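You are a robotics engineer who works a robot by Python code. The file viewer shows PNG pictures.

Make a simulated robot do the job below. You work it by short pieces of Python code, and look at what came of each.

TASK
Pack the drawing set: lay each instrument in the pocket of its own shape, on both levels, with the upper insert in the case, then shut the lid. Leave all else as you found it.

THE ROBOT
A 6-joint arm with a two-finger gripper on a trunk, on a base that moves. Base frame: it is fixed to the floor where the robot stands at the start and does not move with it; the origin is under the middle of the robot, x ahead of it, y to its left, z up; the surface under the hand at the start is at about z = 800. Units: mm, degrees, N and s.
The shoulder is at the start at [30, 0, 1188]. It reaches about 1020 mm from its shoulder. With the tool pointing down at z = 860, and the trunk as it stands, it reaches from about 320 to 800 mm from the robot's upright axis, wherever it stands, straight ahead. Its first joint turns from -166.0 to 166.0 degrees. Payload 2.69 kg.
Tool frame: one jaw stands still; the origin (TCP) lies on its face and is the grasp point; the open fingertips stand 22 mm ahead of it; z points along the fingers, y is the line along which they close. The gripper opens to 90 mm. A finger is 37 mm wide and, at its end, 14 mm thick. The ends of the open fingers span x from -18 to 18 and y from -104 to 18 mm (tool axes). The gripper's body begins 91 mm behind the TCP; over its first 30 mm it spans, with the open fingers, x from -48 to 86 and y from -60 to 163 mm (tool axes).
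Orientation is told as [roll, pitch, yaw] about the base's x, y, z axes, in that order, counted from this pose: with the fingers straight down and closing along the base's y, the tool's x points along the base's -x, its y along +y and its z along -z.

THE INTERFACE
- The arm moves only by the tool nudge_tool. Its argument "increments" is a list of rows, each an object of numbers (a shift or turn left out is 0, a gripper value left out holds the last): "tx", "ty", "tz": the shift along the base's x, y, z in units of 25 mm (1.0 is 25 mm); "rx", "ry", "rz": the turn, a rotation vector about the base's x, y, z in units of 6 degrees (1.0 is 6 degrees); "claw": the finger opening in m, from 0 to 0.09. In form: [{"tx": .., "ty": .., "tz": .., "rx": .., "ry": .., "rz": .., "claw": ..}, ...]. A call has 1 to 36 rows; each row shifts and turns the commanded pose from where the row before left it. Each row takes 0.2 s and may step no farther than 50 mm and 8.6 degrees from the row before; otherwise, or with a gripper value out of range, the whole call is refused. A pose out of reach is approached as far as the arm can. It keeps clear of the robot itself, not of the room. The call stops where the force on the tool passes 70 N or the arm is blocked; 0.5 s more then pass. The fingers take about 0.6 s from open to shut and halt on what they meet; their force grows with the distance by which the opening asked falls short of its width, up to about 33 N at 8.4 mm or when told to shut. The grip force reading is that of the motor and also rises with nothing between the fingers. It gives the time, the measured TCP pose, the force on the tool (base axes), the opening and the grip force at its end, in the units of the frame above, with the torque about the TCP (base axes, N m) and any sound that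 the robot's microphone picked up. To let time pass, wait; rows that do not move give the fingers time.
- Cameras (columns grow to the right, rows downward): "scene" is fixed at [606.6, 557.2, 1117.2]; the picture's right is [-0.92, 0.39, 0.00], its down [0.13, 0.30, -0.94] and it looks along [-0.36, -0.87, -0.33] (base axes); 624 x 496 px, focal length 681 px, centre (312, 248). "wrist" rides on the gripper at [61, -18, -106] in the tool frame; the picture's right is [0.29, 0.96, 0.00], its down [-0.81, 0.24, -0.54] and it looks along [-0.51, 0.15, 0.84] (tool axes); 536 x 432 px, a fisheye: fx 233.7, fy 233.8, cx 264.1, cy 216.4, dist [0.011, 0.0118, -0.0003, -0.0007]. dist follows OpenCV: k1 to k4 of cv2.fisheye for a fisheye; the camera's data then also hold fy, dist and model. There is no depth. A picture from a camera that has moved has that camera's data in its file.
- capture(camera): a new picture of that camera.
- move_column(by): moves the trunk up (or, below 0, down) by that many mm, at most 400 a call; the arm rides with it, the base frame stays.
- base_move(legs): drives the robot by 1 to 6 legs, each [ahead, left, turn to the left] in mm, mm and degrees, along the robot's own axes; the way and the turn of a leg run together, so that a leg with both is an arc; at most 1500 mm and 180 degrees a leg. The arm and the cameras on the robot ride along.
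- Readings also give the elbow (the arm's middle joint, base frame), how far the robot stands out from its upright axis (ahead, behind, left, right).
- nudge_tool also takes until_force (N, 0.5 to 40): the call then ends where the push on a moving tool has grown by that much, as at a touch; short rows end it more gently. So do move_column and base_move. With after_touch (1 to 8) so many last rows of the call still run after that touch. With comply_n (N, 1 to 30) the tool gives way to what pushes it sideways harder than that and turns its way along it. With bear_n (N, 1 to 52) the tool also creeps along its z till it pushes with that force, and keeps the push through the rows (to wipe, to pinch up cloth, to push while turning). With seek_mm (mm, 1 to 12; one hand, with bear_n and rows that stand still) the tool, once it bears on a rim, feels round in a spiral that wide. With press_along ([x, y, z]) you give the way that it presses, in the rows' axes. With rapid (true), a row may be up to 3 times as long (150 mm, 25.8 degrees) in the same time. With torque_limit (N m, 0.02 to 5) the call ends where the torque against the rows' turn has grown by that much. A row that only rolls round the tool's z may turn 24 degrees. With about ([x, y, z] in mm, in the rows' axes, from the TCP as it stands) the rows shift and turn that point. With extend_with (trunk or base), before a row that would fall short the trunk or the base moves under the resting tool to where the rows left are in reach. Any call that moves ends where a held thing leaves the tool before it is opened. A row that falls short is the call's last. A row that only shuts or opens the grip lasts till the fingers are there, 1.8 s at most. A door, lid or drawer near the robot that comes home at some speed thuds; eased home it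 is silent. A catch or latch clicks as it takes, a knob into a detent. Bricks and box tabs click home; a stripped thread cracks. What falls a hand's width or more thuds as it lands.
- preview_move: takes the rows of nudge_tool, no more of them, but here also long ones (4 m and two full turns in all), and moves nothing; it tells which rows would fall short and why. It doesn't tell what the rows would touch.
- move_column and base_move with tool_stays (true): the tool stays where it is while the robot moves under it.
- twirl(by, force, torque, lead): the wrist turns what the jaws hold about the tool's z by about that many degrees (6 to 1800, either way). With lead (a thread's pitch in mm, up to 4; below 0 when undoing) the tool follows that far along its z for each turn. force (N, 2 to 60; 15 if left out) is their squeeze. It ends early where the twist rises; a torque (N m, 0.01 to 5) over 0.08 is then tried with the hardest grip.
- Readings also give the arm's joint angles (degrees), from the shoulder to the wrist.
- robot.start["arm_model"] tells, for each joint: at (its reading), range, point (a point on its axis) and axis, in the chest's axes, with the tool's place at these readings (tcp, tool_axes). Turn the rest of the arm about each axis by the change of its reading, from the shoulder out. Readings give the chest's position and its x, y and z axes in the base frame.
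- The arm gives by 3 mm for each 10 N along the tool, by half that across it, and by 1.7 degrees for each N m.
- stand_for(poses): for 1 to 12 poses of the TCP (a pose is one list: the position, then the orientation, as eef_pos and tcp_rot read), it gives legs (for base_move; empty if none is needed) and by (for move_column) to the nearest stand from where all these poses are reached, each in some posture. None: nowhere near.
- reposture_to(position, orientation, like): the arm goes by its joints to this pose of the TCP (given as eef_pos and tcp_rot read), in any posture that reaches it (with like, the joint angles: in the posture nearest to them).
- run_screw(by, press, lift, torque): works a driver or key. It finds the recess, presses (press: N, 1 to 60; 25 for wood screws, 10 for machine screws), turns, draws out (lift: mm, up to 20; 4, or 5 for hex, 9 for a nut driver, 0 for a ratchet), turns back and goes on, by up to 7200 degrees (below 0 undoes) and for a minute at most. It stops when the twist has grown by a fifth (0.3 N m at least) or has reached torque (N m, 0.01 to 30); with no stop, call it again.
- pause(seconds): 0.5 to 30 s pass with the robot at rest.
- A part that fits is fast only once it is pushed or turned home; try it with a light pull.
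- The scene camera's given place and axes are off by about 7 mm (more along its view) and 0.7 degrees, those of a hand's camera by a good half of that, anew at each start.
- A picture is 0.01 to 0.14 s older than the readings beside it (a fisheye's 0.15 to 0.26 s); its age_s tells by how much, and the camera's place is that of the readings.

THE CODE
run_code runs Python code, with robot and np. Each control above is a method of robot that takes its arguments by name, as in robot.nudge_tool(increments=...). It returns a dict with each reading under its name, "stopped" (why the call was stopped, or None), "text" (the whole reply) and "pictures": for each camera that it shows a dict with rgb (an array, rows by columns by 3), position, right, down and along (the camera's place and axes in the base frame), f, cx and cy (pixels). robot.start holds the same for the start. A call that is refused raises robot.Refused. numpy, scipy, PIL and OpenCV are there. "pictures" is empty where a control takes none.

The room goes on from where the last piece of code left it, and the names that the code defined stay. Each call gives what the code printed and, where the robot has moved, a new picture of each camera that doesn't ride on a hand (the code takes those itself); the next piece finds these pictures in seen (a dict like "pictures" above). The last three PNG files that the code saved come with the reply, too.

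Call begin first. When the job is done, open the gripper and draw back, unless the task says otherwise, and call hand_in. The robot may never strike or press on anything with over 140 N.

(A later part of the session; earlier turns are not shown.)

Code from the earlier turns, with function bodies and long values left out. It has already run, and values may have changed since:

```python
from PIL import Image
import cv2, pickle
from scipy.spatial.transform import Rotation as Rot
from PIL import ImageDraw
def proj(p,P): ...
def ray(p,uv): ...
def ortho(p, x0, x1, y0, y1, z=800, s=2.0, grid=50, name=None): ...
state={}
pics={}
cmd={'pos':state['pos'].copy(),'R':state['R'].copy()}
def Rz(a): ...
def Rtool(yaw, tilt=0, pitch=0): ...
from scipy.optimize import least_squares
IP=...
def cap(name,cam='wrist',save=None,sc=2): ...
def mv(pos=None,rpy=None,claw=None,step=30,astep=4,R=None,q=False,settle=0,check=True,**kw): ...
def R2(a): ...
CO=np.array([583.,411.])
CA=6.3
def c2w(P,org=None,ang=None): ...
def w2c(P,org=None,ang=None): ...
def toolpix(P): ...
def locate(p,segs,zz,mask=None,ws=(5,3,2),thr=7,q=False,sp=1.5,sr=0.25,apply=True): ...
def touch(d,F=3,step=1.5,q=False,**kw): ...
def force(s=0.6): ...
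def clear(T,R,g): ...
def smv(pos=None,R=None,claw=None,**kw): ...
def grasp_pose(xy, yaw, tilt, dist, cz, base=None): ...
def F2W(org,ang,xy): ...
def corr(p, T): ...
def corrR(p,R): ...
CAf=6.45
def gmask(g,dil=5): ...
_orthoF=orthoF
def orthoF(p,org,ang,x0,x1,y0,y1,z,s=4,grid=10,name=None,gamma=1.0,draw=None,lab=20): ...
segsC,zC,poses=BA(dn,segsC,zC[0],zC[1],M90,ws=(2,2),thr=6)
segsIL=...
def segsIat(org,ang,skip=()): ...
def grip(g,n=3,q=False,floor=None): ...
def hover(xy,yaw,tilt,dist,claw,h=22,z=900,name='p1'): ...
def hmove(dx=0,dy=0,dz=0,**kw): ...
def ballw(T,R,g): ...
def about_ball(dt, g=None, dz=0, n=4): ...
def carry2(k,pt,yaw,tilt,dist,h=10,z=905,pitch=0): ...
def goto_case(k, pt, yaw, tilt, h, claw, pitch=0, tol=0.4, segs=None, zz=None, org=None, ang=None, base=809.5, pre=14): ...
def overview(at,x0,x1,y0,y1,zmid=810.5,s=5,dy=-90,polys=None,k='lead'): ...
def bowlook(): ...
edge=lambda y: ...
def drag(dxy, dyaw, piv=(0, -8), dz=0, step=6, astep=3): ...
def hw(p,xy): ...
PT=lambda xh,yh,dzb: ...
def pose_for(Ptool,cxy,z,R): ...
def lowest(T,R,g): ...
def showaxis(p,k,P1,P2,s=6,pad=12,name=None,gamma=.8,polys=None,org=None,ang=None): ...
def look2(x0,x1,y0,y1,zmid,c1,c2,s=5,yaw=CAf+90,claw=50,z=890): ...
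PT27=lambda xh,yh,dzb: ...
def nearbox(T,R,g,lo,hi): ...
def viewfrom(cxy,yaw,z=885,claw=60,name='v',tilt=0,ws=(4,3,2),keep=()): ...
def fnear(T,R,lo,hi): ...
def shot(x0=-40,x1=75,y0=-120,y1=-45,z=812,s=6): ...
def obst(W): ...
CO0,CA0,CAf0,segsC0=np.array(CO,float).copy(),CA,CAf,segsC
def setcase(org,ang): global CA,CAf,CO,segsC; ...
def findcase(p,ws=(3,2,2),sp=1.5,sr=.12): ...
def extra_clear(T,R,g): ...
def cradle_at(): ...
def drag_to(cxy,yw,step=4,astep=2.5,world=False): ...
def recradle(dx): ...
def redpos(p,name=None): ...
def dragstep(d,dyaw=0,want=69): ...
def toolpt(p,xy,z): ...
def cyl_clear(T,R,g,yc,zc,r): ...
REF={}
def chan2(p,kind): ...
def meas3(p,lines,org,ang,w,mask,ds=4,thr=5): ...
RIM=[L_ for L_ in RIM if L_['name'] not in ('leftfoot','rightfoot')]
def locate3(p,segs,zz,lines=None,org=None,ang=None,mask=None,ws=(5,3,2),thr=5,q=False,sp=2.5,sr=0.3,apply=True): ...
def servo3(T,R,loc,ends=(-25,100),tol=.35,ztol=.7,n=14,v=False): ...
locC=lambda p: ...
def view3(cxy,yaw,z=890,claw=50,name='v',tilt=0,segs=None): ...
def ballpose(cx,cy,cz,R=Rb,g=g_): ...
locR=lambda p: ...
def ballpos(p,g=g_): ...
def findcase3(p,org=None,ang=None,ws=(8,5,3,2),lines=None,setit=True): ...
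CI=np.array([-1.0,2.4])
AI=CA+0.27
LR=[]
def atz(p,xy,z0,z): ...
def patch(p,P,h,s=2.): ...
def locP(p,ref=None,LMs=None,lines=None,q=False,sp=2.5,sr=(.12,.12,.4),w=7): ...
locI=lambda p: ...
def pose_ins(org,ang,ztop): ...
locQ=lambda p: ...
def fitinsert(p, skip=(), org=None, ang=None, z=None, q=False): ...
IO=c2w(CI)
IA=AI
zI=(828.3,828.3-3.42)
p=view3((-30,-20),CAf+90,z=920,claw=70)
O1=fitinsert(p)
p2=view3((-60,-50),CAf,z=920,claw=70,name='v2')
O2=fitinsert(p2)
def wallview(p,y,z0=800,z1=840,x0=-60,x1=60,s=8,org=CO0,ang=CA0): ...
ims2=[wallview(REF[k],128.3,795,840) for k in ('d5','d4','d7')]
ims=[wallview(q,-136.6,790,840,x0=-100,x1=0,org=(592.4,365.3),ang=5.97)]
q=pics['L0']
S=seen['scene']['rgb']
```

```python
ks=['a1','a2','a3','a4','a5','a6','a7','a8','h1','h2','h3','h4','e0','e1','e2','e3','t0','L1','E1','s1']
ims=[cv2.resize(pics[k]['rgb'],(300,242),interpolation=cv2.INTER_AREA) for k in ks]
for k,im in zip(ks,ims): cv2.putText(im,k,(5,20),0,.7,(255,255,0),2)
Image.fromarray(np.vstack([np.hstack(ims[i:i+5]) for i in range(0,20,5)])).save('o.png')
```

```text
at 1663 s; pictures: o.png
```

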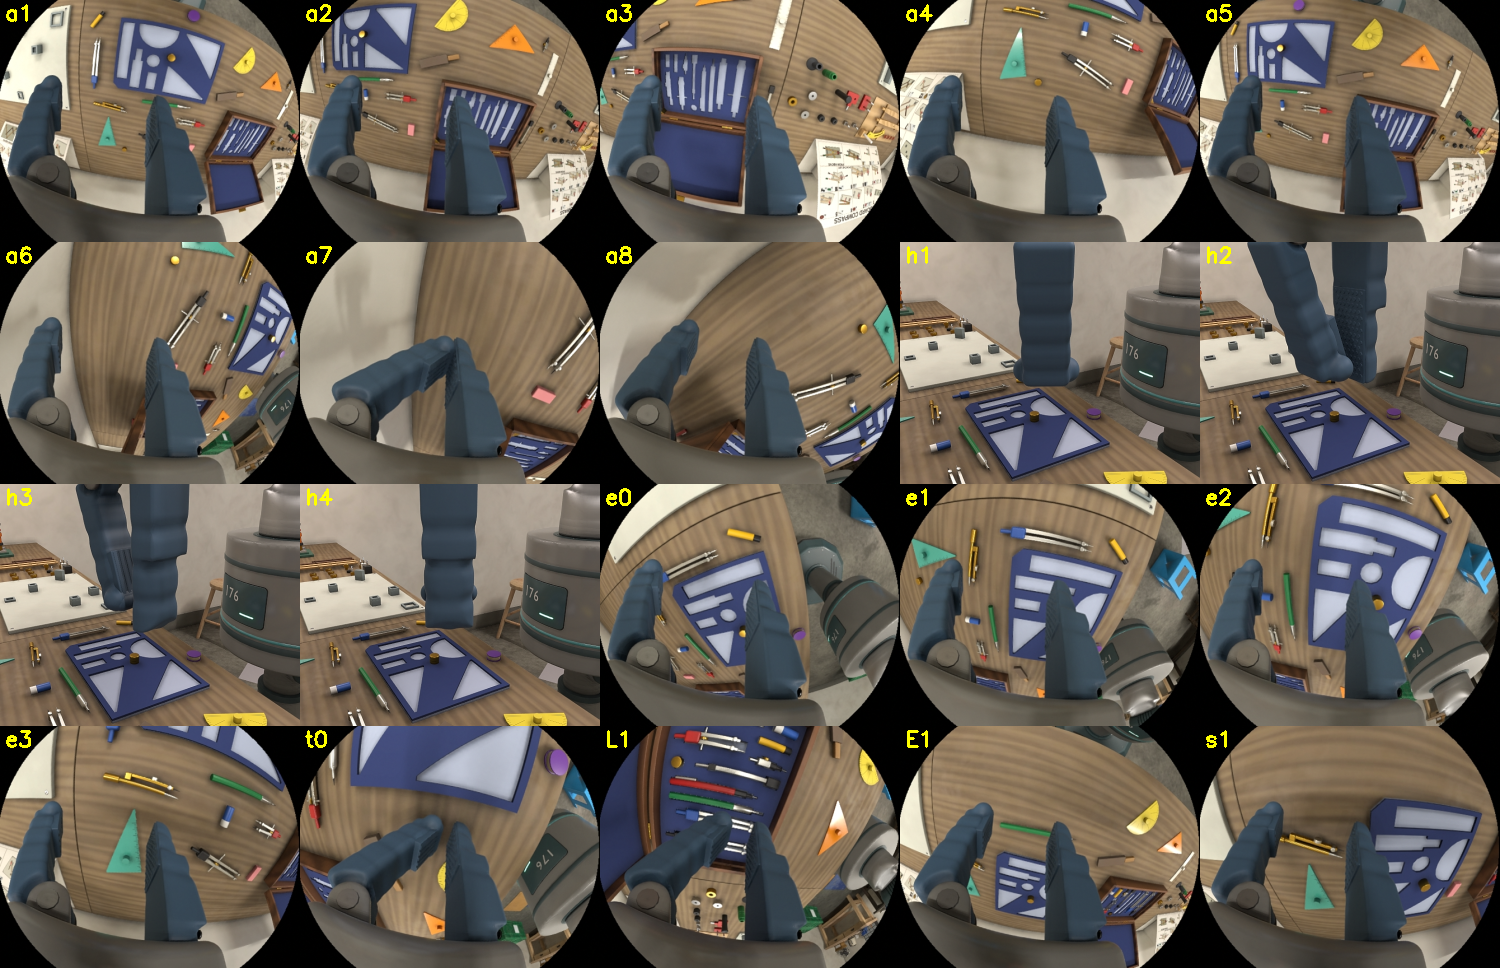

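```python
im=pics['h3']['rgb']; a=cv2.resize(im[340:496,130:480],None,fx=4,fy=4,interpolation=cv2.INTER_CUBIC); Image.fromarray((255*(a/255.)**.75).astype(np.uint8)).save('o.png')
q=dict(pics['E1']); q.pop('tcp0',None); q.pop('R0',None); org_,an_=(653.0,95.1),-83.8
locate(q,segsIat(org_,an_),(806.617,803.197),thr=5,ws=(8,6,4,2),sp=4,sr=.3); print(w2c(q['position'],org_,an_),q['position'][2])
Image.fromarray(wallview(q,-128.95,785,820,x0=-90,x1=90,org=org_,ang=an_,s=12)).save('o2.png')
```

```text
loc n 350 inl 349 med 0.08 dv [-1.77 -0.2   0.7   0.22 -0.13  0.06] sd [0.35 0.45 0.77] TCP [417.13  61.1  913.2 ]
[  27.94807511 -300.85573957] 1018.8335491298993
at 1663 s; pictures: o.png, o2.png
```

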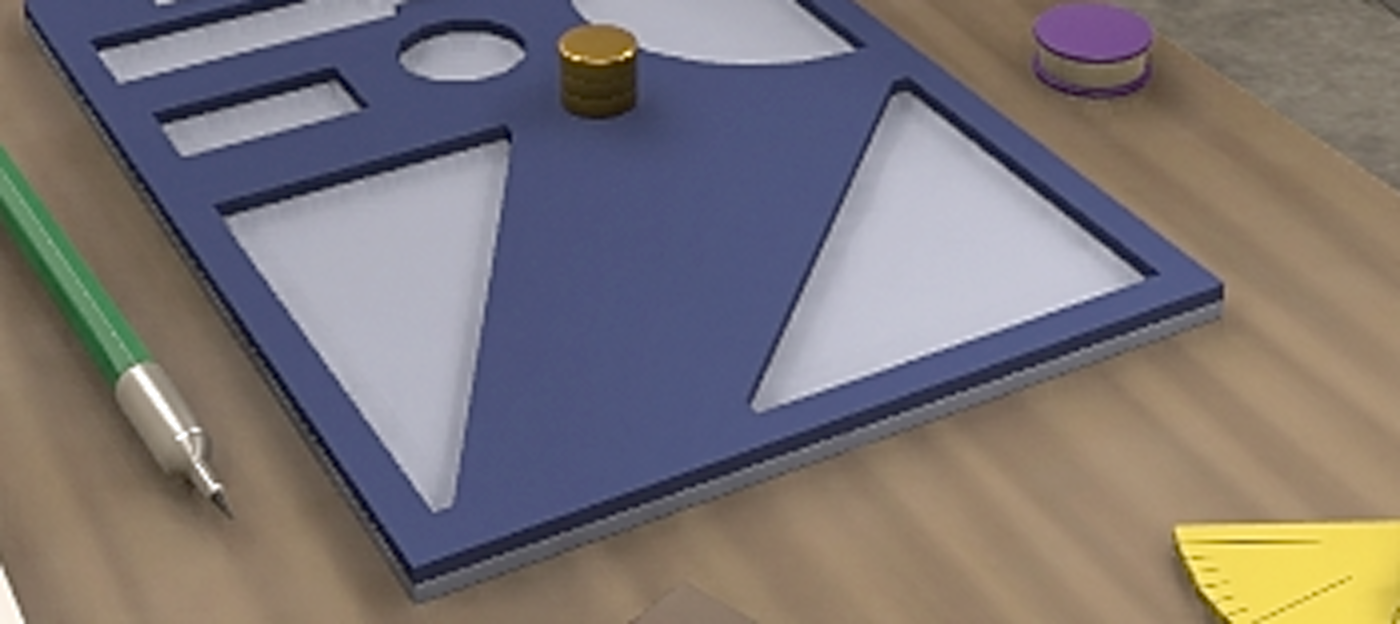

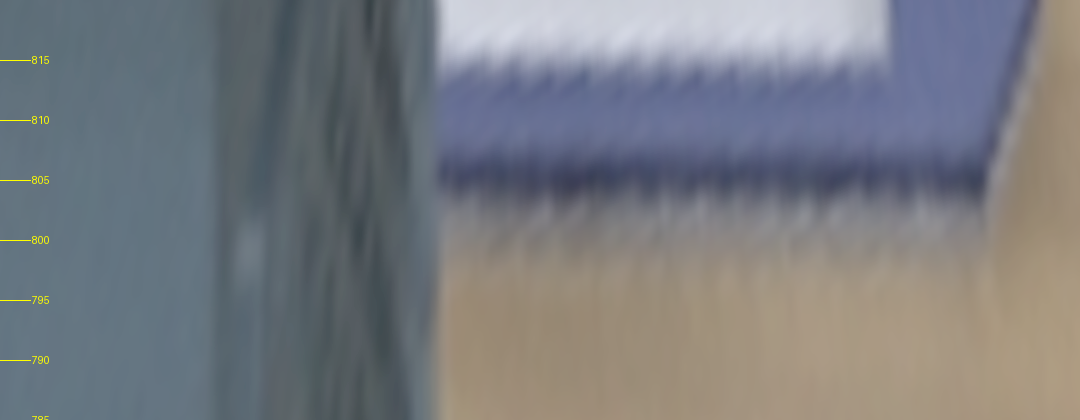

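```python
def sweep(ps,x0,x1,y0,y1,zs,s=2.,win=5):
    best=None
    for z in zs:
        ims=[_orthoF(q,CO,CA,x0,x1,y0,y1,z,s,0,None,1.0,None,10).astype(np.float32) for q in ps]
        ims=[cv2.GaussianBlur(i,(0,0),.8) for i in ims]
        c=cv2.boxFilter(np.abs(ims[0]-ims[1]).sum(2),-1,(win*2+1,win*2+1))
        if best is None: best=c; Z=np.full(c.shape,z,np.float32)
        else: m=c<best; best[m]=c[m]; Z[m]=z
    return Z,best
c1=pics['c1']; c1['tcp']=np.array([591.88,421.19,888.47]); 
q=dict(c1); q.pop('tcp0',None); q.pop('R0',None); locate3(q,[],zC); c1=q
print([ (w2c(q['position']).round(0),round(q['position'][2])) for q in LR+[c1]])
rows=[]
for z in (816,819,823):
    A=_orthoF(LR[2],CO,CA,-90,85,-120,125,z,2.6,0,None,1.0,None,10); B=_orthoF(c1,CO,CA,-90,85,-120,125,z,2.6,0,None,1.0,None,10)
    rows.append(np.dstack([A.mean(2),B.mean(2),B.mean(2)]).astype(np.uint8))
Image.fromarray(np.vstack(rows)).save('o.png')
```

```text
loc n 0 {'front': 61, 'left': 41, 'right': 26, 'back': 24, 'backfoot': 26} inl 172 med 0.07 dv [ 0.02 -0.08  0.    0.03  0.01  0.  ] sd [0.12 0.3  0.09] TCP [591.9  421.11 888.47]
[(array([ 10., -60.]), 965), (array([-14., -28.]), 997), (array([ -5., -93.]), 981), (array([-56., -11.]), 994)]
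at 1663 s; pictures: o.png
```

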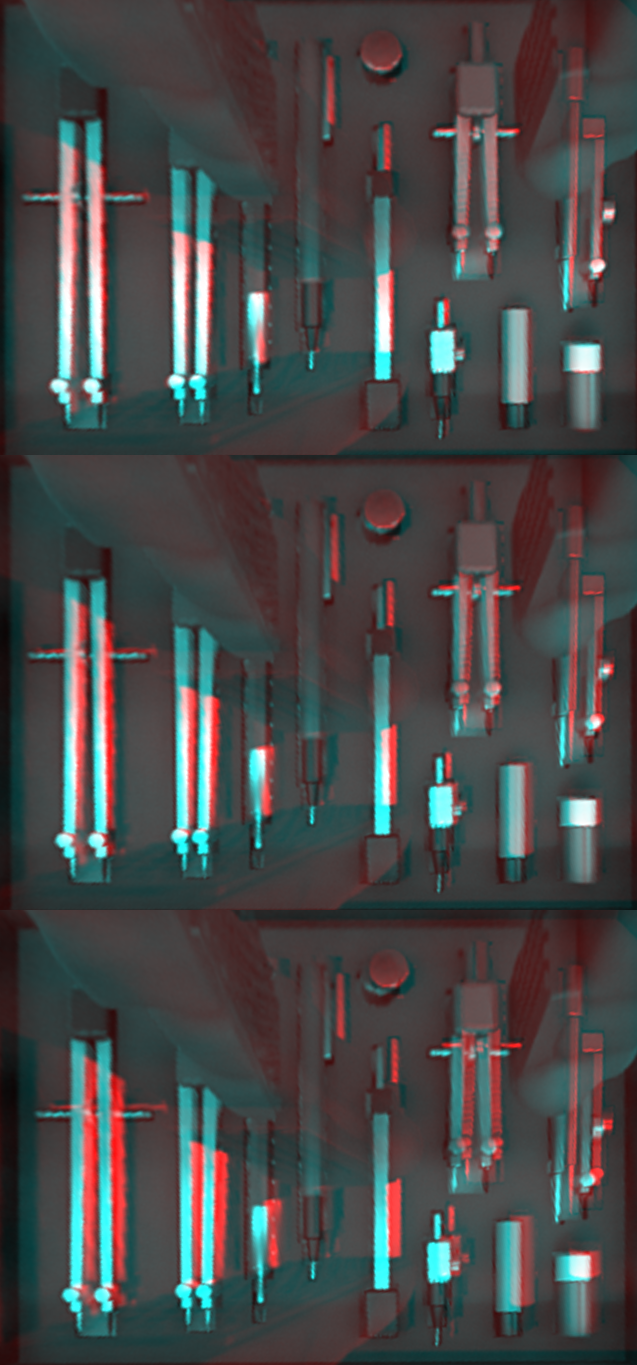

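```python
IO=(O1[0][:2]+O2[0][:2])/2; IA=(O1[1]+O2[1])/2; zI=(830.4,830.4-3.42)
RIMU=[L_ for L_ in RIM if L_['name']!='backfoot']
ims=[wallview(REF[k],-128.7,795,840) for k in ('d0','d3','j_disc')]; Image.fromarray(np.hstack(ims)).save('o2.png')
def presstest(cxy,F=8):
    R=Rtool(CAf,0); T=np.r_[c2w(cxy),830.4+22+8]
    mv(np.r_[cmd['pos'][:2],max(cmd['pos'][2],890)],q=True); smv(np.r_[T[:2],890],R,claw=0,q=True); mv(T,q=True,step=8,settle=2)
    p=cap('t1'); locate3(p,[],zC,lines=RIMU); fitinsert(p,q=True); mv(corr(p,T),q=True,settle=1,check=False)
    touch([0,0,-14],F,1.0); Fm=force()[0]; p=cap('t2'); locate3(p,[],zC,lines=RIMU); print('F',Fm,'tip z',(p['tcp'][2]-22).round(2)); fitinsert(p,q=True)
    hmove(dz=25,step=5)
presstest((-20,-90)); presstest((-10,100))
```

```text
loc n 0 {'front': 61, 'left': 41, 'right': 14, 'back': 24} inl 140 med 0.07 dv [-1.29  0.29 -2.46  0.09  0.38  0.2 ] sd [0.11 0.15 0.34] TCP [573.71 320.29 857.04]
insert: case xy [-0.96  1.21] top 829.85 angle rel case 0.23 tilt [-0.05  0.25]
touch [573.7, 319.2, 853.8] [-0.1, 0.1, 5.1] F [0.4, -0.1, 0.7] gap 0.2 stopped stopped in row 13: the force on the tool
loc n 0 {'front': 61, 'left': 41, 'right': 13, 'back': 25} inl 140 med 0.07 dv [-0.33  0.95 -1.62  0.04  0.25  0.22] sd [0.1  0.13 0.28] TCP [573.07 319.95 852.18]
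F [-0.2  1.1  0.1] tip z 830.18
insert: case xy [-1.06  1.35] top 829.75 angle rel case 0.2 tilt [-0.    0.26]
loc n 0 {'front': 39, 'left': 16, 'right': 11, 'back': 15} inl 81 med 0.09 dv [ 0.05  2.98 -2.25 -0.12  0.04 -0.05] sd [0.14 0.2  0.29] TCP [568.05 514.28 859.15]
insert: case xy [-1.02  3.08] top 829.8 angle rel case 0.21 tilt [-0.18  0.09]
touch [569.5, 506.3, 854.4] [-0.2, 0.3, 5.3] F [-0.3, 0.6, 1.7] gap 0.2 stopped stopped in row 14: the force on the tool
loc n 0 {'front': 38, 'left': 18, 'right': 10, 'back': 13} inl 79 med 0.11 dv [-1.74  2.75 -2.2  -0.06  0.02 -0.03] sd [0.12 0.2  0.26] TCP [567.76 509.05 852.2 ]
F [-0.4  0.6  1.1] tip z 830.2
insert: case xy [-0.91  2.72] top 829.81 angle rel case 0.22 tilt [-0.17  0.16]
at 1681 s; pictures: scene, o2.png
```

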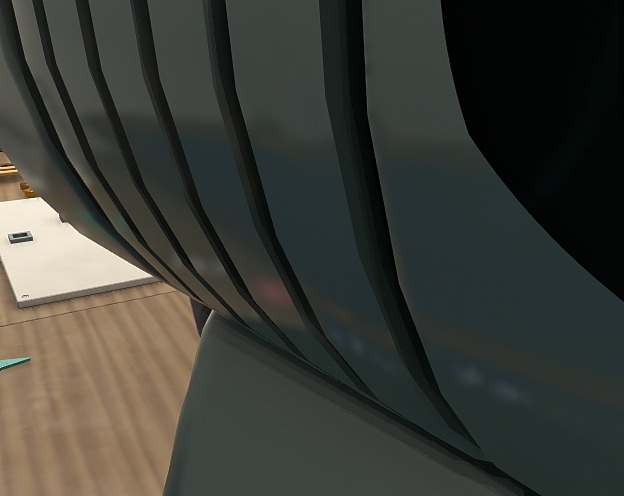

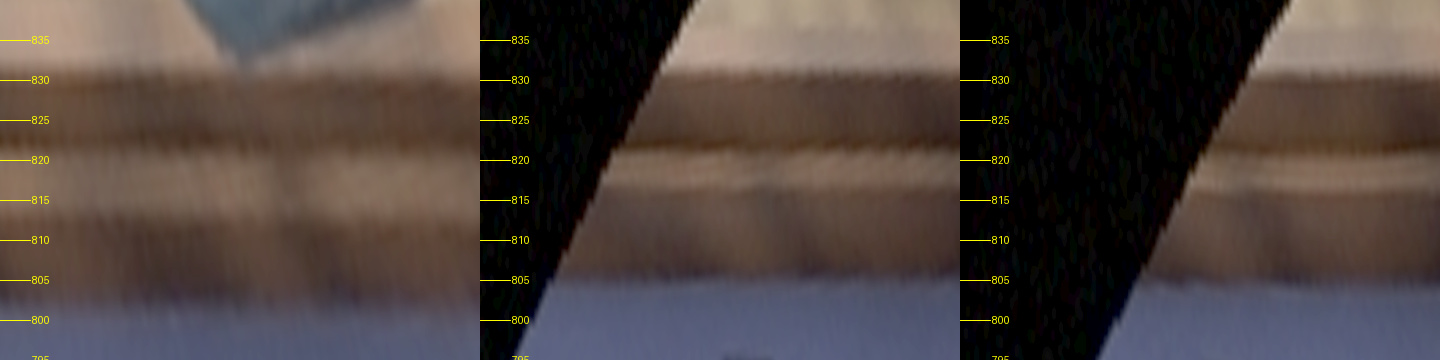

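```python
zI=(829.7,829.7-3.42)
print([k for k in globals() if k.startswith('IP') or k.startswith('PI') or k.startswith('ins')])
names=sorted(set(s_['name'] for s_ in segsIL)); print(names)
for n_ in names:
    ss=[s_ for s_ in segsIL if s_['name']==n_]
    if len(ss)<10: print(n_,[(s_['a'].round(1).tolist(),s_['b'].round(1).tolist()) for s_ in ss])
    else: print(n_,len(ss))
mv(np.r_[cmd['pos'][:2],905],q=True)
smv([455,330,915],Rtool(5,0),claw=80,q=True,settle=2)
p=cap('u0',save='w.png'); ortho(p,270,540,40,500,z=802.8,s=3,grid=25,name='o.png');
```

```text
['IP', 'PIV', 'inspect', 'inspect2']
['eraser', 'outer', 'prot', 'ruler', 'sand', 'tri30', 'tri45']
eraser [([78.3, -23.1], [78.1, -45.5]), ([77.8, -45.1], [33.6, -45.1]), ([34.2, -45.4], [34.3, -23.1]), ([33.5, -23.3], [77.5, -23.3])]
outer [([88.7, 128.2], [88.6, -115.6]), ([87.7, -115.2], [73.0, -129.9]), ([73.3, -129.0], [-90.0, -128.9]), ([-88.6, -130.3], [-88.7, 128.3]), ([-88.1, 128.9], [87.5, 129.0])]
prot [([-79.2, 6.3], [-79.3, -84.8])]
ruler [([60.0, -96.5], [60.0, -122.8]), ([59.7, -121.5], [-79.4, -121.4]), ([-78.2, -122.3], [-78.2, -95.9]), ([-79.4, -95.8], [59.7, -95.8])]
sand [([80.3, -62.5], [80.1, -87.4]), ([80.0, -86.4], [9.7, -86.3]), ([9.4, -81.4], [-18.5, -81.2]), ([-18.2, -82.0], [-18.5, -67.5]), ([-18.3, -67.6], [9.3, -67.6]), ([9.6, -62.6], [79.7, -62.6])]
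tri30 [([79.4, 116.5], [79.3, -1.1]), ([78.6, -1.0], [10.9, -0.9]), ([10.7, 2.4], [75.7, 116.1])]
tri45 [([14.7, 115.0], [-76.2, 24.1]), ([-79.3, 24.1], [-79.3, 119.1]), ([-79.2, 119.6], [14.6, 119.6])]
at 1684 s; pictures: scene, w.png, o.png
```

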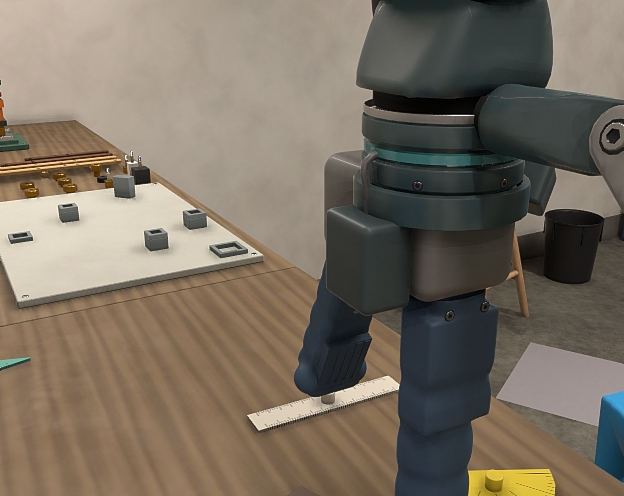

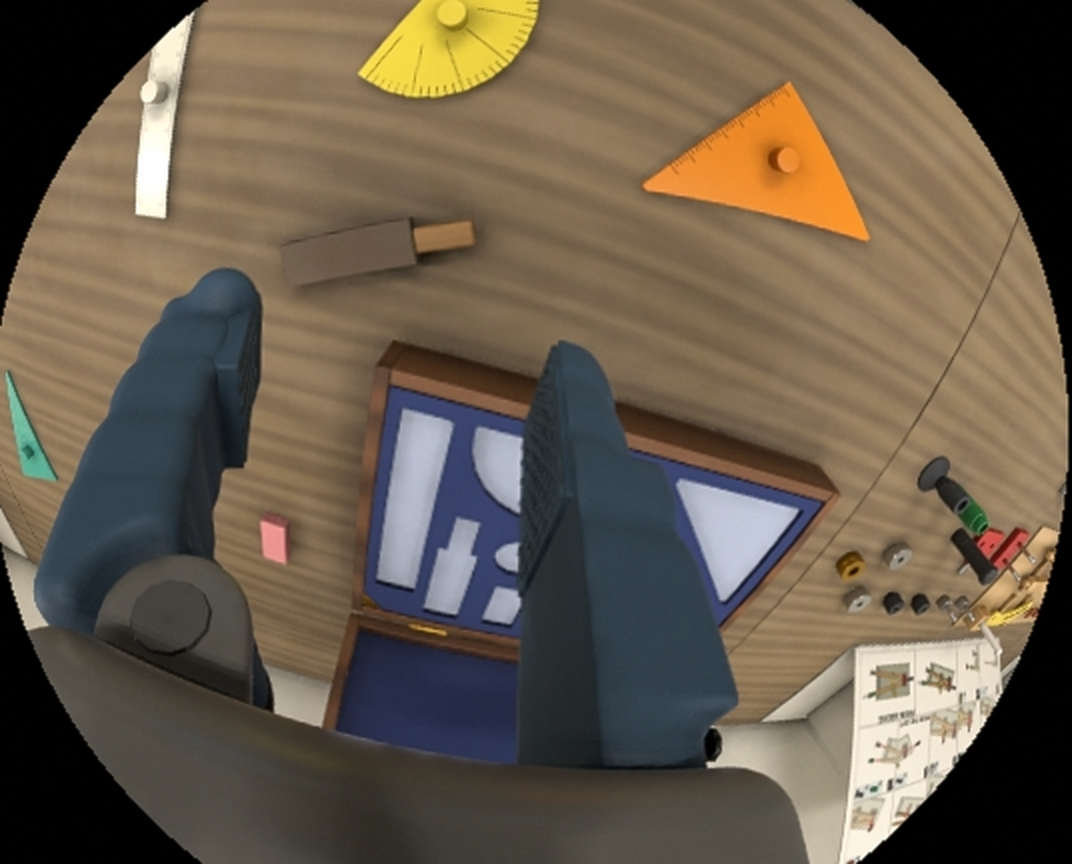

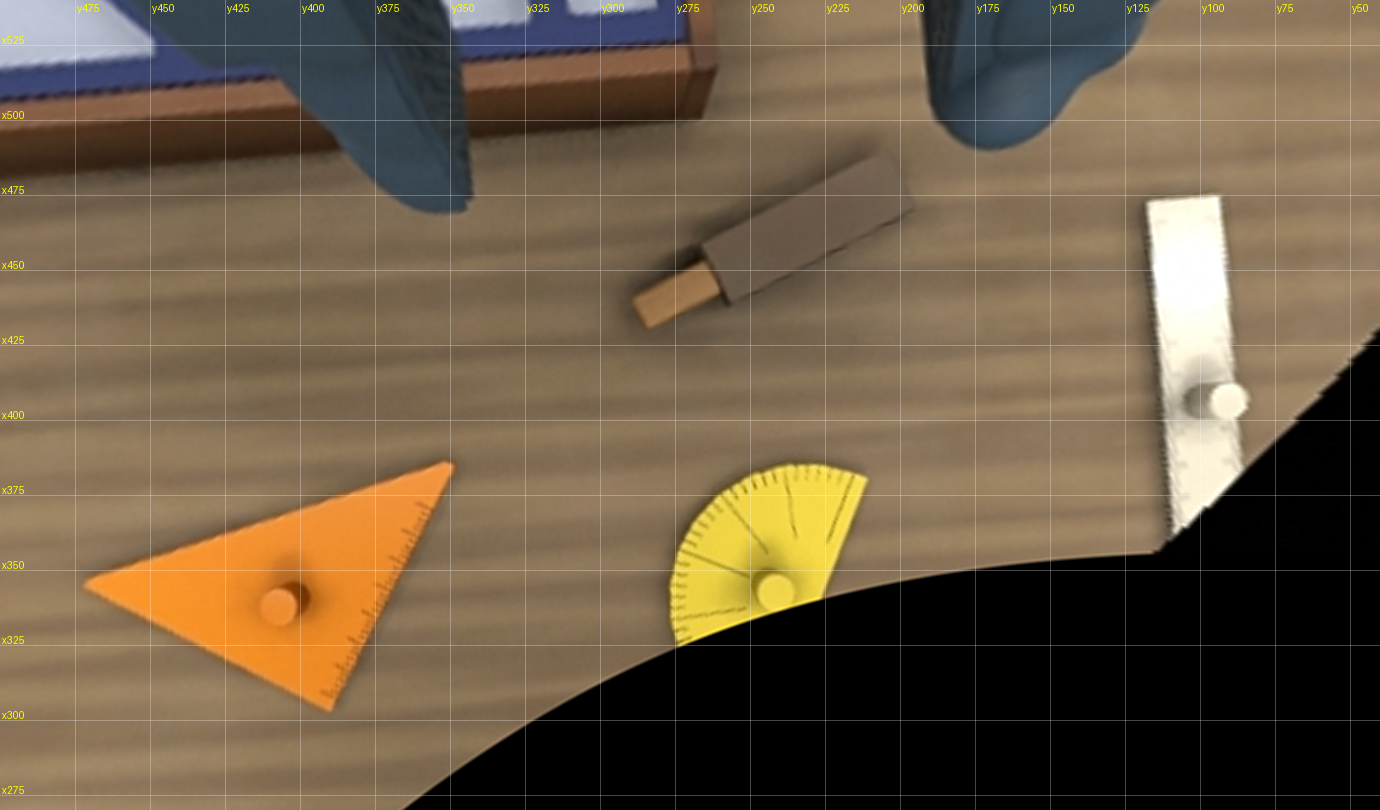

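```python
print({k:np.round(v,1).tolist() for k,v in IP.items()} if isinstance(IP,dict) else IP)
_chan2=chan2
def chan2(p,kind):
    key='_c2'+kind
    if key not in p:
        f=p['rgb'].astype(np.float32); R_,G_,B_=f[...,0],f[...,1],f[...,2]
        d={'orange':lambda:(R_-B_)+.5*(R_-G_),'yellow':lambda:(R_+G_)/2-B_+.5*G_,'green':lambda:1.5*G_-R_-.5*B_+.3*G_,'white':lambda:(R_+G_+B_)/3+.8*(R_-B_),'pink':lambda:R_-G_+.3*R_,'lum':lambda:(R_+G_+B_)/3}
        if kind in d: p[key]=d[kind]()
        else: return _chan2(p,kind)
    return p[key]
def edges_of(P,inset=1.0,minlen=6,trim=3):
    P=np.array(P,float); c=P.mean(0); out=[]
    area=np.sum(P[:,0]*np.roll(P[:,1],-1)-np.roll(P[:,0],-1)*P[:,1])
    for a,b in zip(P,np.roll(P,-1,0)):
        L=np.linalg.norm(b-a)
        if L<minlen: continue
        t=(b-a)/L; n=np.array([-t[1],t[0]])*np.sign(area); tr=min(trim,L*.25); out.append((a+n*inset+t*tr,b+n*inset-t*tr,n))
    return out
def fitplate(p,E,org,ang,z,ch,piv,th=3.0,ws=(8,5,3,2),st=1.5,sz=.6,si=.3,thr=6,q=False,mask=None):
    # E: edges in the insert's frame; returns org, ang of that frame as the plate carries it
    mask=gmask(p['gap']) if mask is None else mask; C=np.array(p['position']); piv=np.array(piv,float); v=np.zeros(7)
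    def W(v,P,dz=0):
        Rm=Rot.from_rotvec([v[4],v[5],0],degrees=True).as_matrix()@Rz(ang+v[2]); return np.r_[F2W(org,ang,piv)+v[:2],z+v[3]]+np.c_[np.atleast_2d(P)-piv,np.full(len(np.atleast_2d(P)),dz)]@Rm.T
    EA=np.array([e[0] for e in E]); EB=np.array([e[1] for e in E]); EN=np.array([e[2] for e in E])
    for w in ws:
        A=W(v,EA); B=W(v,EB); N=EN@R2(ang+v[2]).T; near=np.sum(N*(C[:2]-A[:,:2]),1)<0
        lines=[dict(a=A[i,:2],b=B[i,:2],z=(A[i,2]+B[i,2])/2-th*near[i],n=N[i],ch=ch) for i in range(len(E))]
        M=meas3(p,lines,(0,0),0,w,mask,ds=2.5,thr=thr)
        if len(M)<10: print('fitplate: too few'); return None
        D=ray(p,M[:,1:3]); li=M[:,0].astype(int); dz=-th*near[li]
        def res(v):
            a=W(v,EA[li]+EN[li]*v[6],dz)-C; b=W(v,EB[li]+EN[li]*v[6],dz)-C; m=np.cross(a,b); m/=np.linalg.norm(m,axis=1,keepdims=True)
            return np.r_[233.7*np.sum(m*D,1)/np.where(near[li],.9,.5),v[3]/sz,v[4:6]/st,v[6]/si]
        so=least_squares(res,v,loss='cauchy',f_scale=3 if w>4 else 1); v=so.x
    a_=ang+v[2]; o_=F2W(org,ang,piv)+v[:2]-R2(a_)@piv
    if not q: print('plate n',np.bincount(li,minlength=len(E))[:8],len(li),'med',np.median(abs(so.fun[:-4])).round(2),'dxy',v[:2].round(2),'da',v[2].round(2),'dz',v[3].round(2),'tilt',v[4:6].round(2),'inset+',v[6].round(2))
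    return o_,a_,v
T45=np.array([(14.7,119.6),(-79.3,119.6),(-79.3,24.1),(-76.2,24.1),(14.7,115.0)]); E45=edges_of(T45)
a45=64.0; o45=np.array([303,390.])-R2(a45)@np.array([-78.3,118.6])
o45,a45,v=fitplate(pics['u0'],E45,o45,a45,802.8,'orange',(-48,88),si=1,st=.2)
p=hover((340,404),a45,14,9,28,h=28)
o45,a45,v=fitplate(p,E45,o45,a45,802.8,'orange',(-48,88),si=1,st=.2)
a=orthoF(p,o45,a45,-90,25,15,130,802.8,6,draw=[T45],lab=10); b=orthoF(p,o45,a45,-90,25,15,130,812.5,6,draw=[T45],lab=10); Image.fromarray(np.hstack([a,b])).save('o.png')
```

```text
{'outer': [[66, 160], [1036, 63], [1100, 116], [1164, 766], [134, 859]], 'tri30': [[116, 191], [584, 145], [608, 415], [597, 416], [118, 204]], 'tri45': [[130, 447], [146, 446], [545, 770], [545, 782], [167, 820]], 'eraser': [[672, 141], [761, 131], [778, 307], [689, 316]], 'sand': [[828, 117], [927, 106], [953, 386], [934, 389], [944, 500], [886, 505], [875, 395], [856, 396]], 'ruler': [[971, 183], [1076, 173], [1128, 727], [1023, 737]]}
plate n [35 35 49] 119 med 0.07 dxy [-0.09 -0.46] da -0.86 dz -0.01 tilt [-0.02  0.02] inset+ 0.16
t 1690.1 pos [336.3, 405.8, 851.4] rot [13.8, -0.1, 63.0] err [-0.4  0.1  2.5] [-0.  -0.2 -0.1] F [0.0, -0.4, -0.3] gap 28.2 grip 0.0 J [10.4, 53.7, -60.1] stopped None 
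plate n [ 6 35 26] 67 med 0.19 dxy [0.88 0.97] da -0.27 dz 0.0 tilt [ 0.03 -0.02] inset+ -0.07
at 1690 s; pictures: scene, w.png, o.png
```

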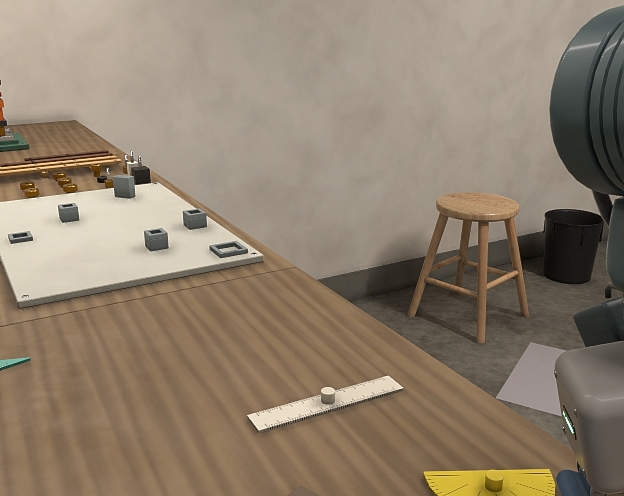

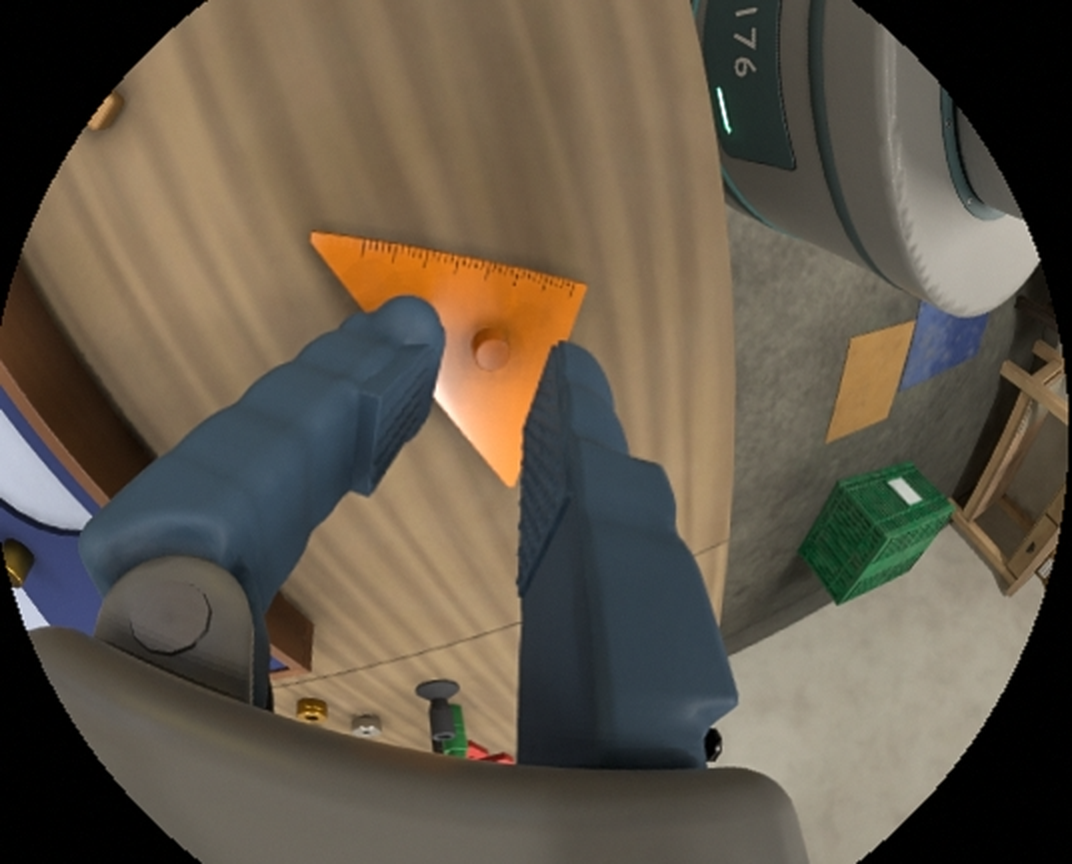

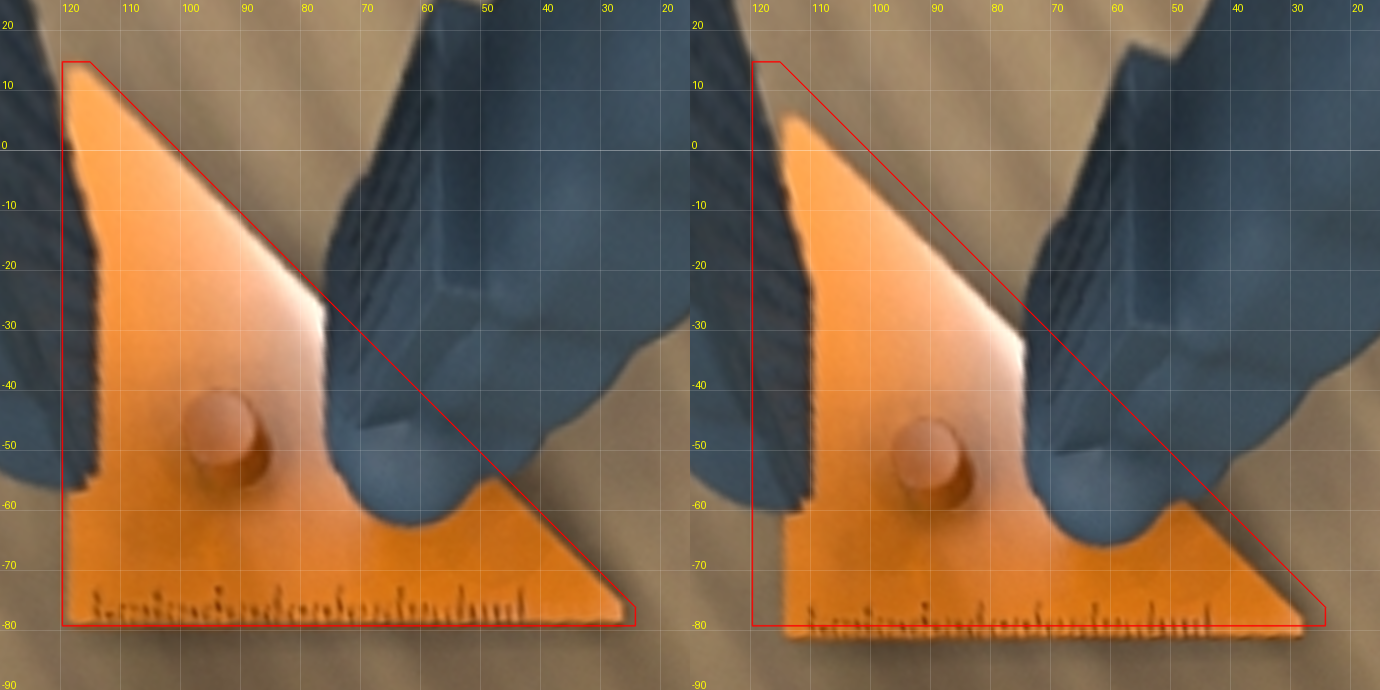

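```python
def pickknob(p,o,a,E,ch,kn,yaw,tilt=19,dist=10.4,final=3):
    T,R=grasp_pose(F2W(o,a,kn),yaw,tilt,dist,17,base=802.8)
    mv(corr(p,T),R=corrR(p,R),claw=15.5,settle=3,step=8,q=True)
    for i in range(3):
        p=cap('p1'); o,a,v=fitplate(p,E,o,a,802.8,ch,kn,st=.2,sz=1.2,ws=(5,3,2))
        T,R=grasp_pose(F2W(o,a,kn),yaw,tilt,dist,17,base=802.8+v[3]); e=T-p['tcp']; print('  off',e.round(2))
        if np.linalg.norm(e[:2])<.8: break
        mv(cmd['pos']+np.r_[e[:2]*.85,0],q=True,settle=2,check=False)
    mv(cmd['pos']+[0,0,e[2]-10],q=True,settle=1,step=5,check=False); touch([0,0,-9],2.5,1.2)
    p2=cap('p2'); o,a,v=fitplate(p2,E,o,a,802.8,ch,kn,st=.2,sz=1.2,ws=(5,3,2))
    c=p2['tcp']+22*p2['R'][:,2]; k_=R2(-yaw)@(F2W(o,a,kn)-c[:2]); print('knob in hand',k_.round(2),'tip above plate',round(c[2]-802.8-v[3],2))
    hmove(dz=.8,dy=float(np.clip(k_[1]+9.2,-2,1)),step=1); grip(11.5,2)
    touch([0,0,-4],2.5,1.0); grip(final,2)
    p3=cap('p3'); hmove(dz=14,step=3,settle=2); p4=cap('p4',save='w.png'); print('gap',state['r']['finger_gap'])
    return p3,p4,o,a
def heldfit(p,pref,o,a,z,E,ch,kn,**kw):
    # the plate was at (o,a,z) when the tool was at pref; carry that over and refit
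    Rr_=p['R']@pref['R'].T; K=p['tcp']+Rr_@(np.r_[F2W(o,a,kn),z]-pref['tcp']); a2=a+Rot.from_matrix(Rr_).as_rotvec(degrees=True)[2]
    o2,a2,v=fitplate(p,E,K[:2]-R2(a2)@np.array(kn,float),a2,K[2],ch,kn,**kw); return o2,a2,K[2]+v[3],v
K45=(-50.6,90.7)
p3,p4,o45,a45=pickknob(p,o45,a45,E45,'orange',K45,a45)
o,a,z,v=heldfit(p4,p3,o45,a45,(p3['tcp']+22*p3['R'][:,2])[2],E45,'orange',K45,st=3,si=.1)
orthoF(p4,o,a,-90,25,15,130,z,6,draw=[T45],lab=10,name='o.png');
```

```text
plate n [ 5 35 21] 61 med 0.07 dxy [0.25 0.73] da 0.12 dz -0.59 tilt [ 0.   -0.01] inset+ 0.2
  off [-0.34 -0.65  1.91]
touch [336.0, 403.7, 823.8] [19.0, 0.2, 63.0] F [1.0, 0.6, 1.1] gap 15.1 stopped stopped in row 8: the force on the tool 
plate n [ 3 35 20] 58 med 0.12 dxy [-1.1  -1.59] da -0.02 dz -0.48 tilt [ 0.01 -0.01] inset+ 0.12
knob in hand [  0.8  -11.44] tip above plate 0.68
grip: gap 11.2 force 0.0 F [0.0, -0.6, -0.2] pos [339.2, 403.2, 823.6] None
touch [338.5, 403.7, 823.7] [19.0, 0.2, 63.0] F [1.1, -0.4, -0.1] gap 11.2 stopped stopped in row 4: the force on the tool 
grip: gap 8.9 force 28.8 F [-1.0, -0.8, 4.1] pos [338.2, 404.3, 824.4] None
gap 8.9
plate n [ 3 35 17] 55 med 0.11 dxy [0.17 1.95] da 0.57 dz -0.13 tilt [ 0.66 -1.4 ] inset+ 0.01
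at 1700 s; pictures: scene, w.png, o.png
```

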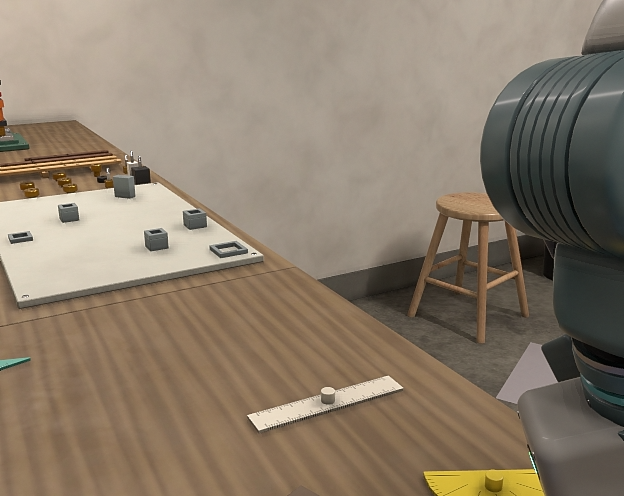

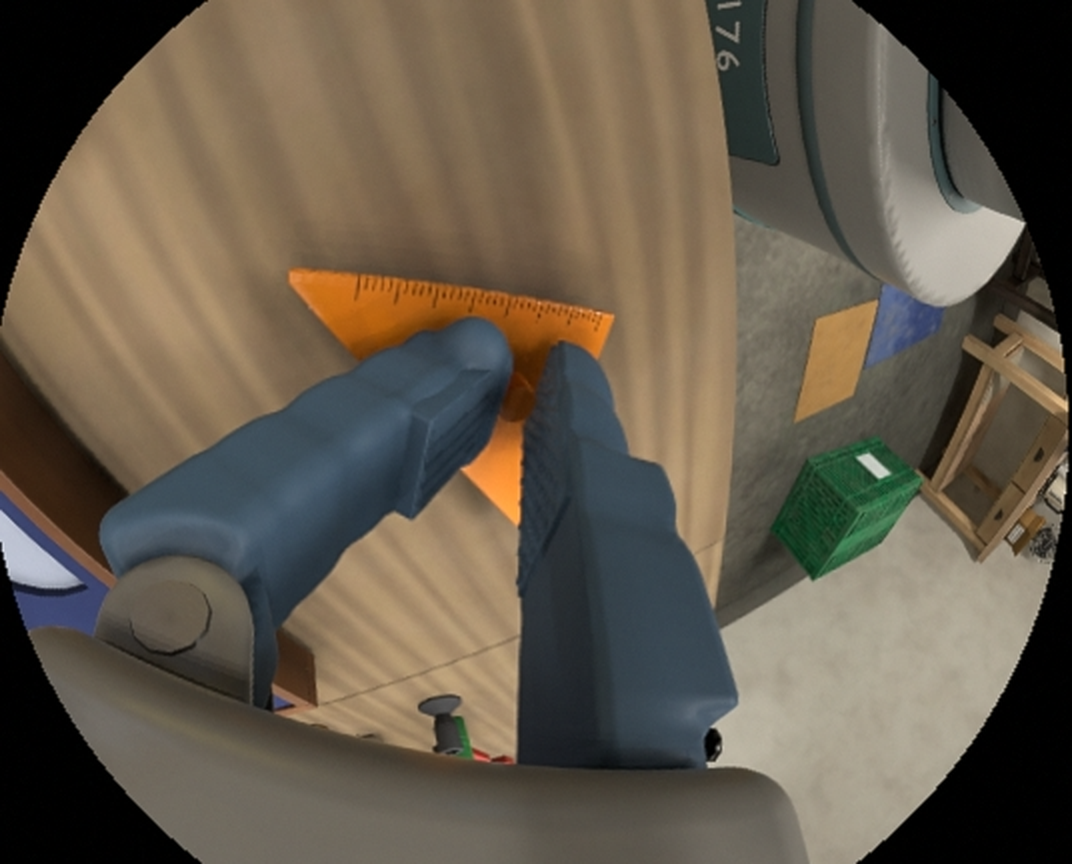

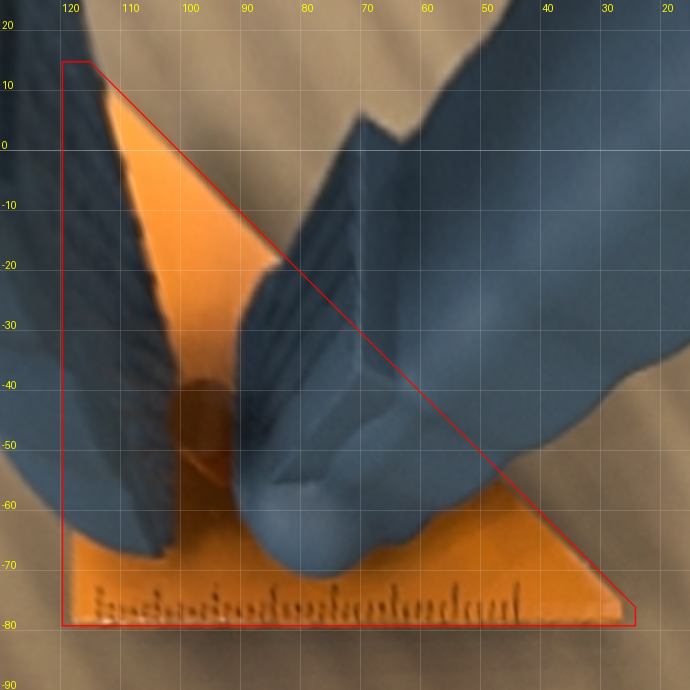

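```python
filledI=set()
def sethold(p,o,a,z,v,kn,poly):
    Rm=Rot.from_rotvec([v[4],v[5],0],degrees=True).as_matrix()@Rz(a); K=np.r_[F2W(o,a,kn),z]
    H=dict(kn=np.array(kn,float),K=p['R'].T@(K-p['tcp']),R=p['R'].T@Rm)
    Pt=H['K']+np.c_[np.array(poly)-H['kn'],np.zeros(len(poly))]@H['R'].T
    m=np.zeros((432,536),np.uint8); dense=np.vstack([np.linspace(a_,b_,8) for a_,b_ in zip(Pt,np.roll(Pt,-1,0))]); cv2.fillPoly(m,[toolpix(dense).astype(np.int32)],1)
    H['mask']=(cv2.dilate(m,np.ones((13,13),np.uint8))>0)|gmask(p['gap']); return H
def pose_hold(H,ztop,dxy=(0,0),da=0,level=1.0):
    R=Rz(IA+da)@H['R'].T; return np.r_[F2W(IO,IA,H['kn']+np.array(dxy)),ztop]-R@H['K'],R
def locH(H,skip,q=True,ws=(5,3,2)):
    return lambda p: locate(p,[s_ for s_ in segsIat(IO,IA,set(skip)|filledI) if s_['kind']=='pocket'],zI,thr=5,q=q,mask=H['mask'] if H else None,ws=ws,sp=2.5,sr=.25)
def refit(p,H,E,ch,**kw):
    K=p['tcp']+p['R']@H['K']; Rm=p['R']@H['R']; a=np.degrees(np.arctan2(Rm[1,0],Rm[0,0])); o=K[:2]-R2(a)@H['kn']
    o2,a2,v=fitplate(p,E,o,a,K[2],ch,H['kn'],ws=(4,3,2),**kw); return o2,a2,K[2]+v[3],v
def carryplate(H,k,E,ch,poly,z=895):
    T,R=pose_hold(H,zI[0]+32)
    mv(np.r_[cmd['pos'][:2],z],q=True,step=15); smv(np.r_[T[:2],z],R,q=True,step=20,astep=3.5); smv(T,q=True,settle=2,step=10)
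    p=cap('q0'); locH(H,[k],q=False,ws=(8,5,3,2))(p)
    o,a,z_,v=refit(p,H,E,ch,st=3,si=.1); H=sethold(p,o,a,z_,v,H['kn'],poly)
    T,R=pose_hold(H,zI[0]+9); print({k_:round(v_) for k_,v_ in clear(T,R,14)[0].items() if v_<30})
    mv(corr(p,T),R=corrR(p,R),q=True,settle=2,step=8)
    return H
H=sethold(p4,o,a,z,v,K45,T45)
H=carryplate(H,'tri45',E45,'orange',T45)
T,R=pose_hold(H,zI[0]+5.5); p=servo3(T,R,locH(H,['tri45']),ends=(30,-65),tol=.4,v=True,n=8)
o,a,z,v=refit(p,H,E45,'orange',st=2,si=.1); print(w2c(F2W(o,a,K45),IO,IA)-K45,a-IA,z)
orthoF(p,IO,IA,-90,25,15,130,z,6,draw=[T45],lab=10,name='o.png'); cap('q2',save='w.png');
```

```text
loc n 92 inl 87 med 0.09 dv [ 0.31  1.83 -2.67 -0.07 -0.07  0.12] sd [0.29 0.56 0.67] TCP [525.31 501.93 881.23]
plate n [ 3 35 17] 55 med 0.07 dxy [-0.15  0.02] da 0.1 dz 0.1 tilt [-0.21 -0.59] inset+ -0.01
{}
  servo 0 worst 1.62 [-0.96 -1.18 -2.55] [ 0.27 -0.16  0.47] F [0.2, -0.4, -0.3]
  servo 1 worst 0.91 [ 0.85 -0.05 -0.65] [ 0.35 -0.16 -0.04] F [0.4, -0.3, -0.3]
  servo 2 worst 0.38 [-0.03 -0.45 -0.04] [ 0.38 -0.15 -0.05] F [-0.1, 0.2, -0.2]
plate n [ 3 35 16] 54 med 0.11 dxy [-0.04 -0.08] da 0.13 dz 0.14 tilt [0.01 0.06] inset+ -0.02
[-0.04463571  0.23781457] 0.1820999937051111 835.3858371182189
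at 1708 s; pictures: scene, o.png, w.png
```

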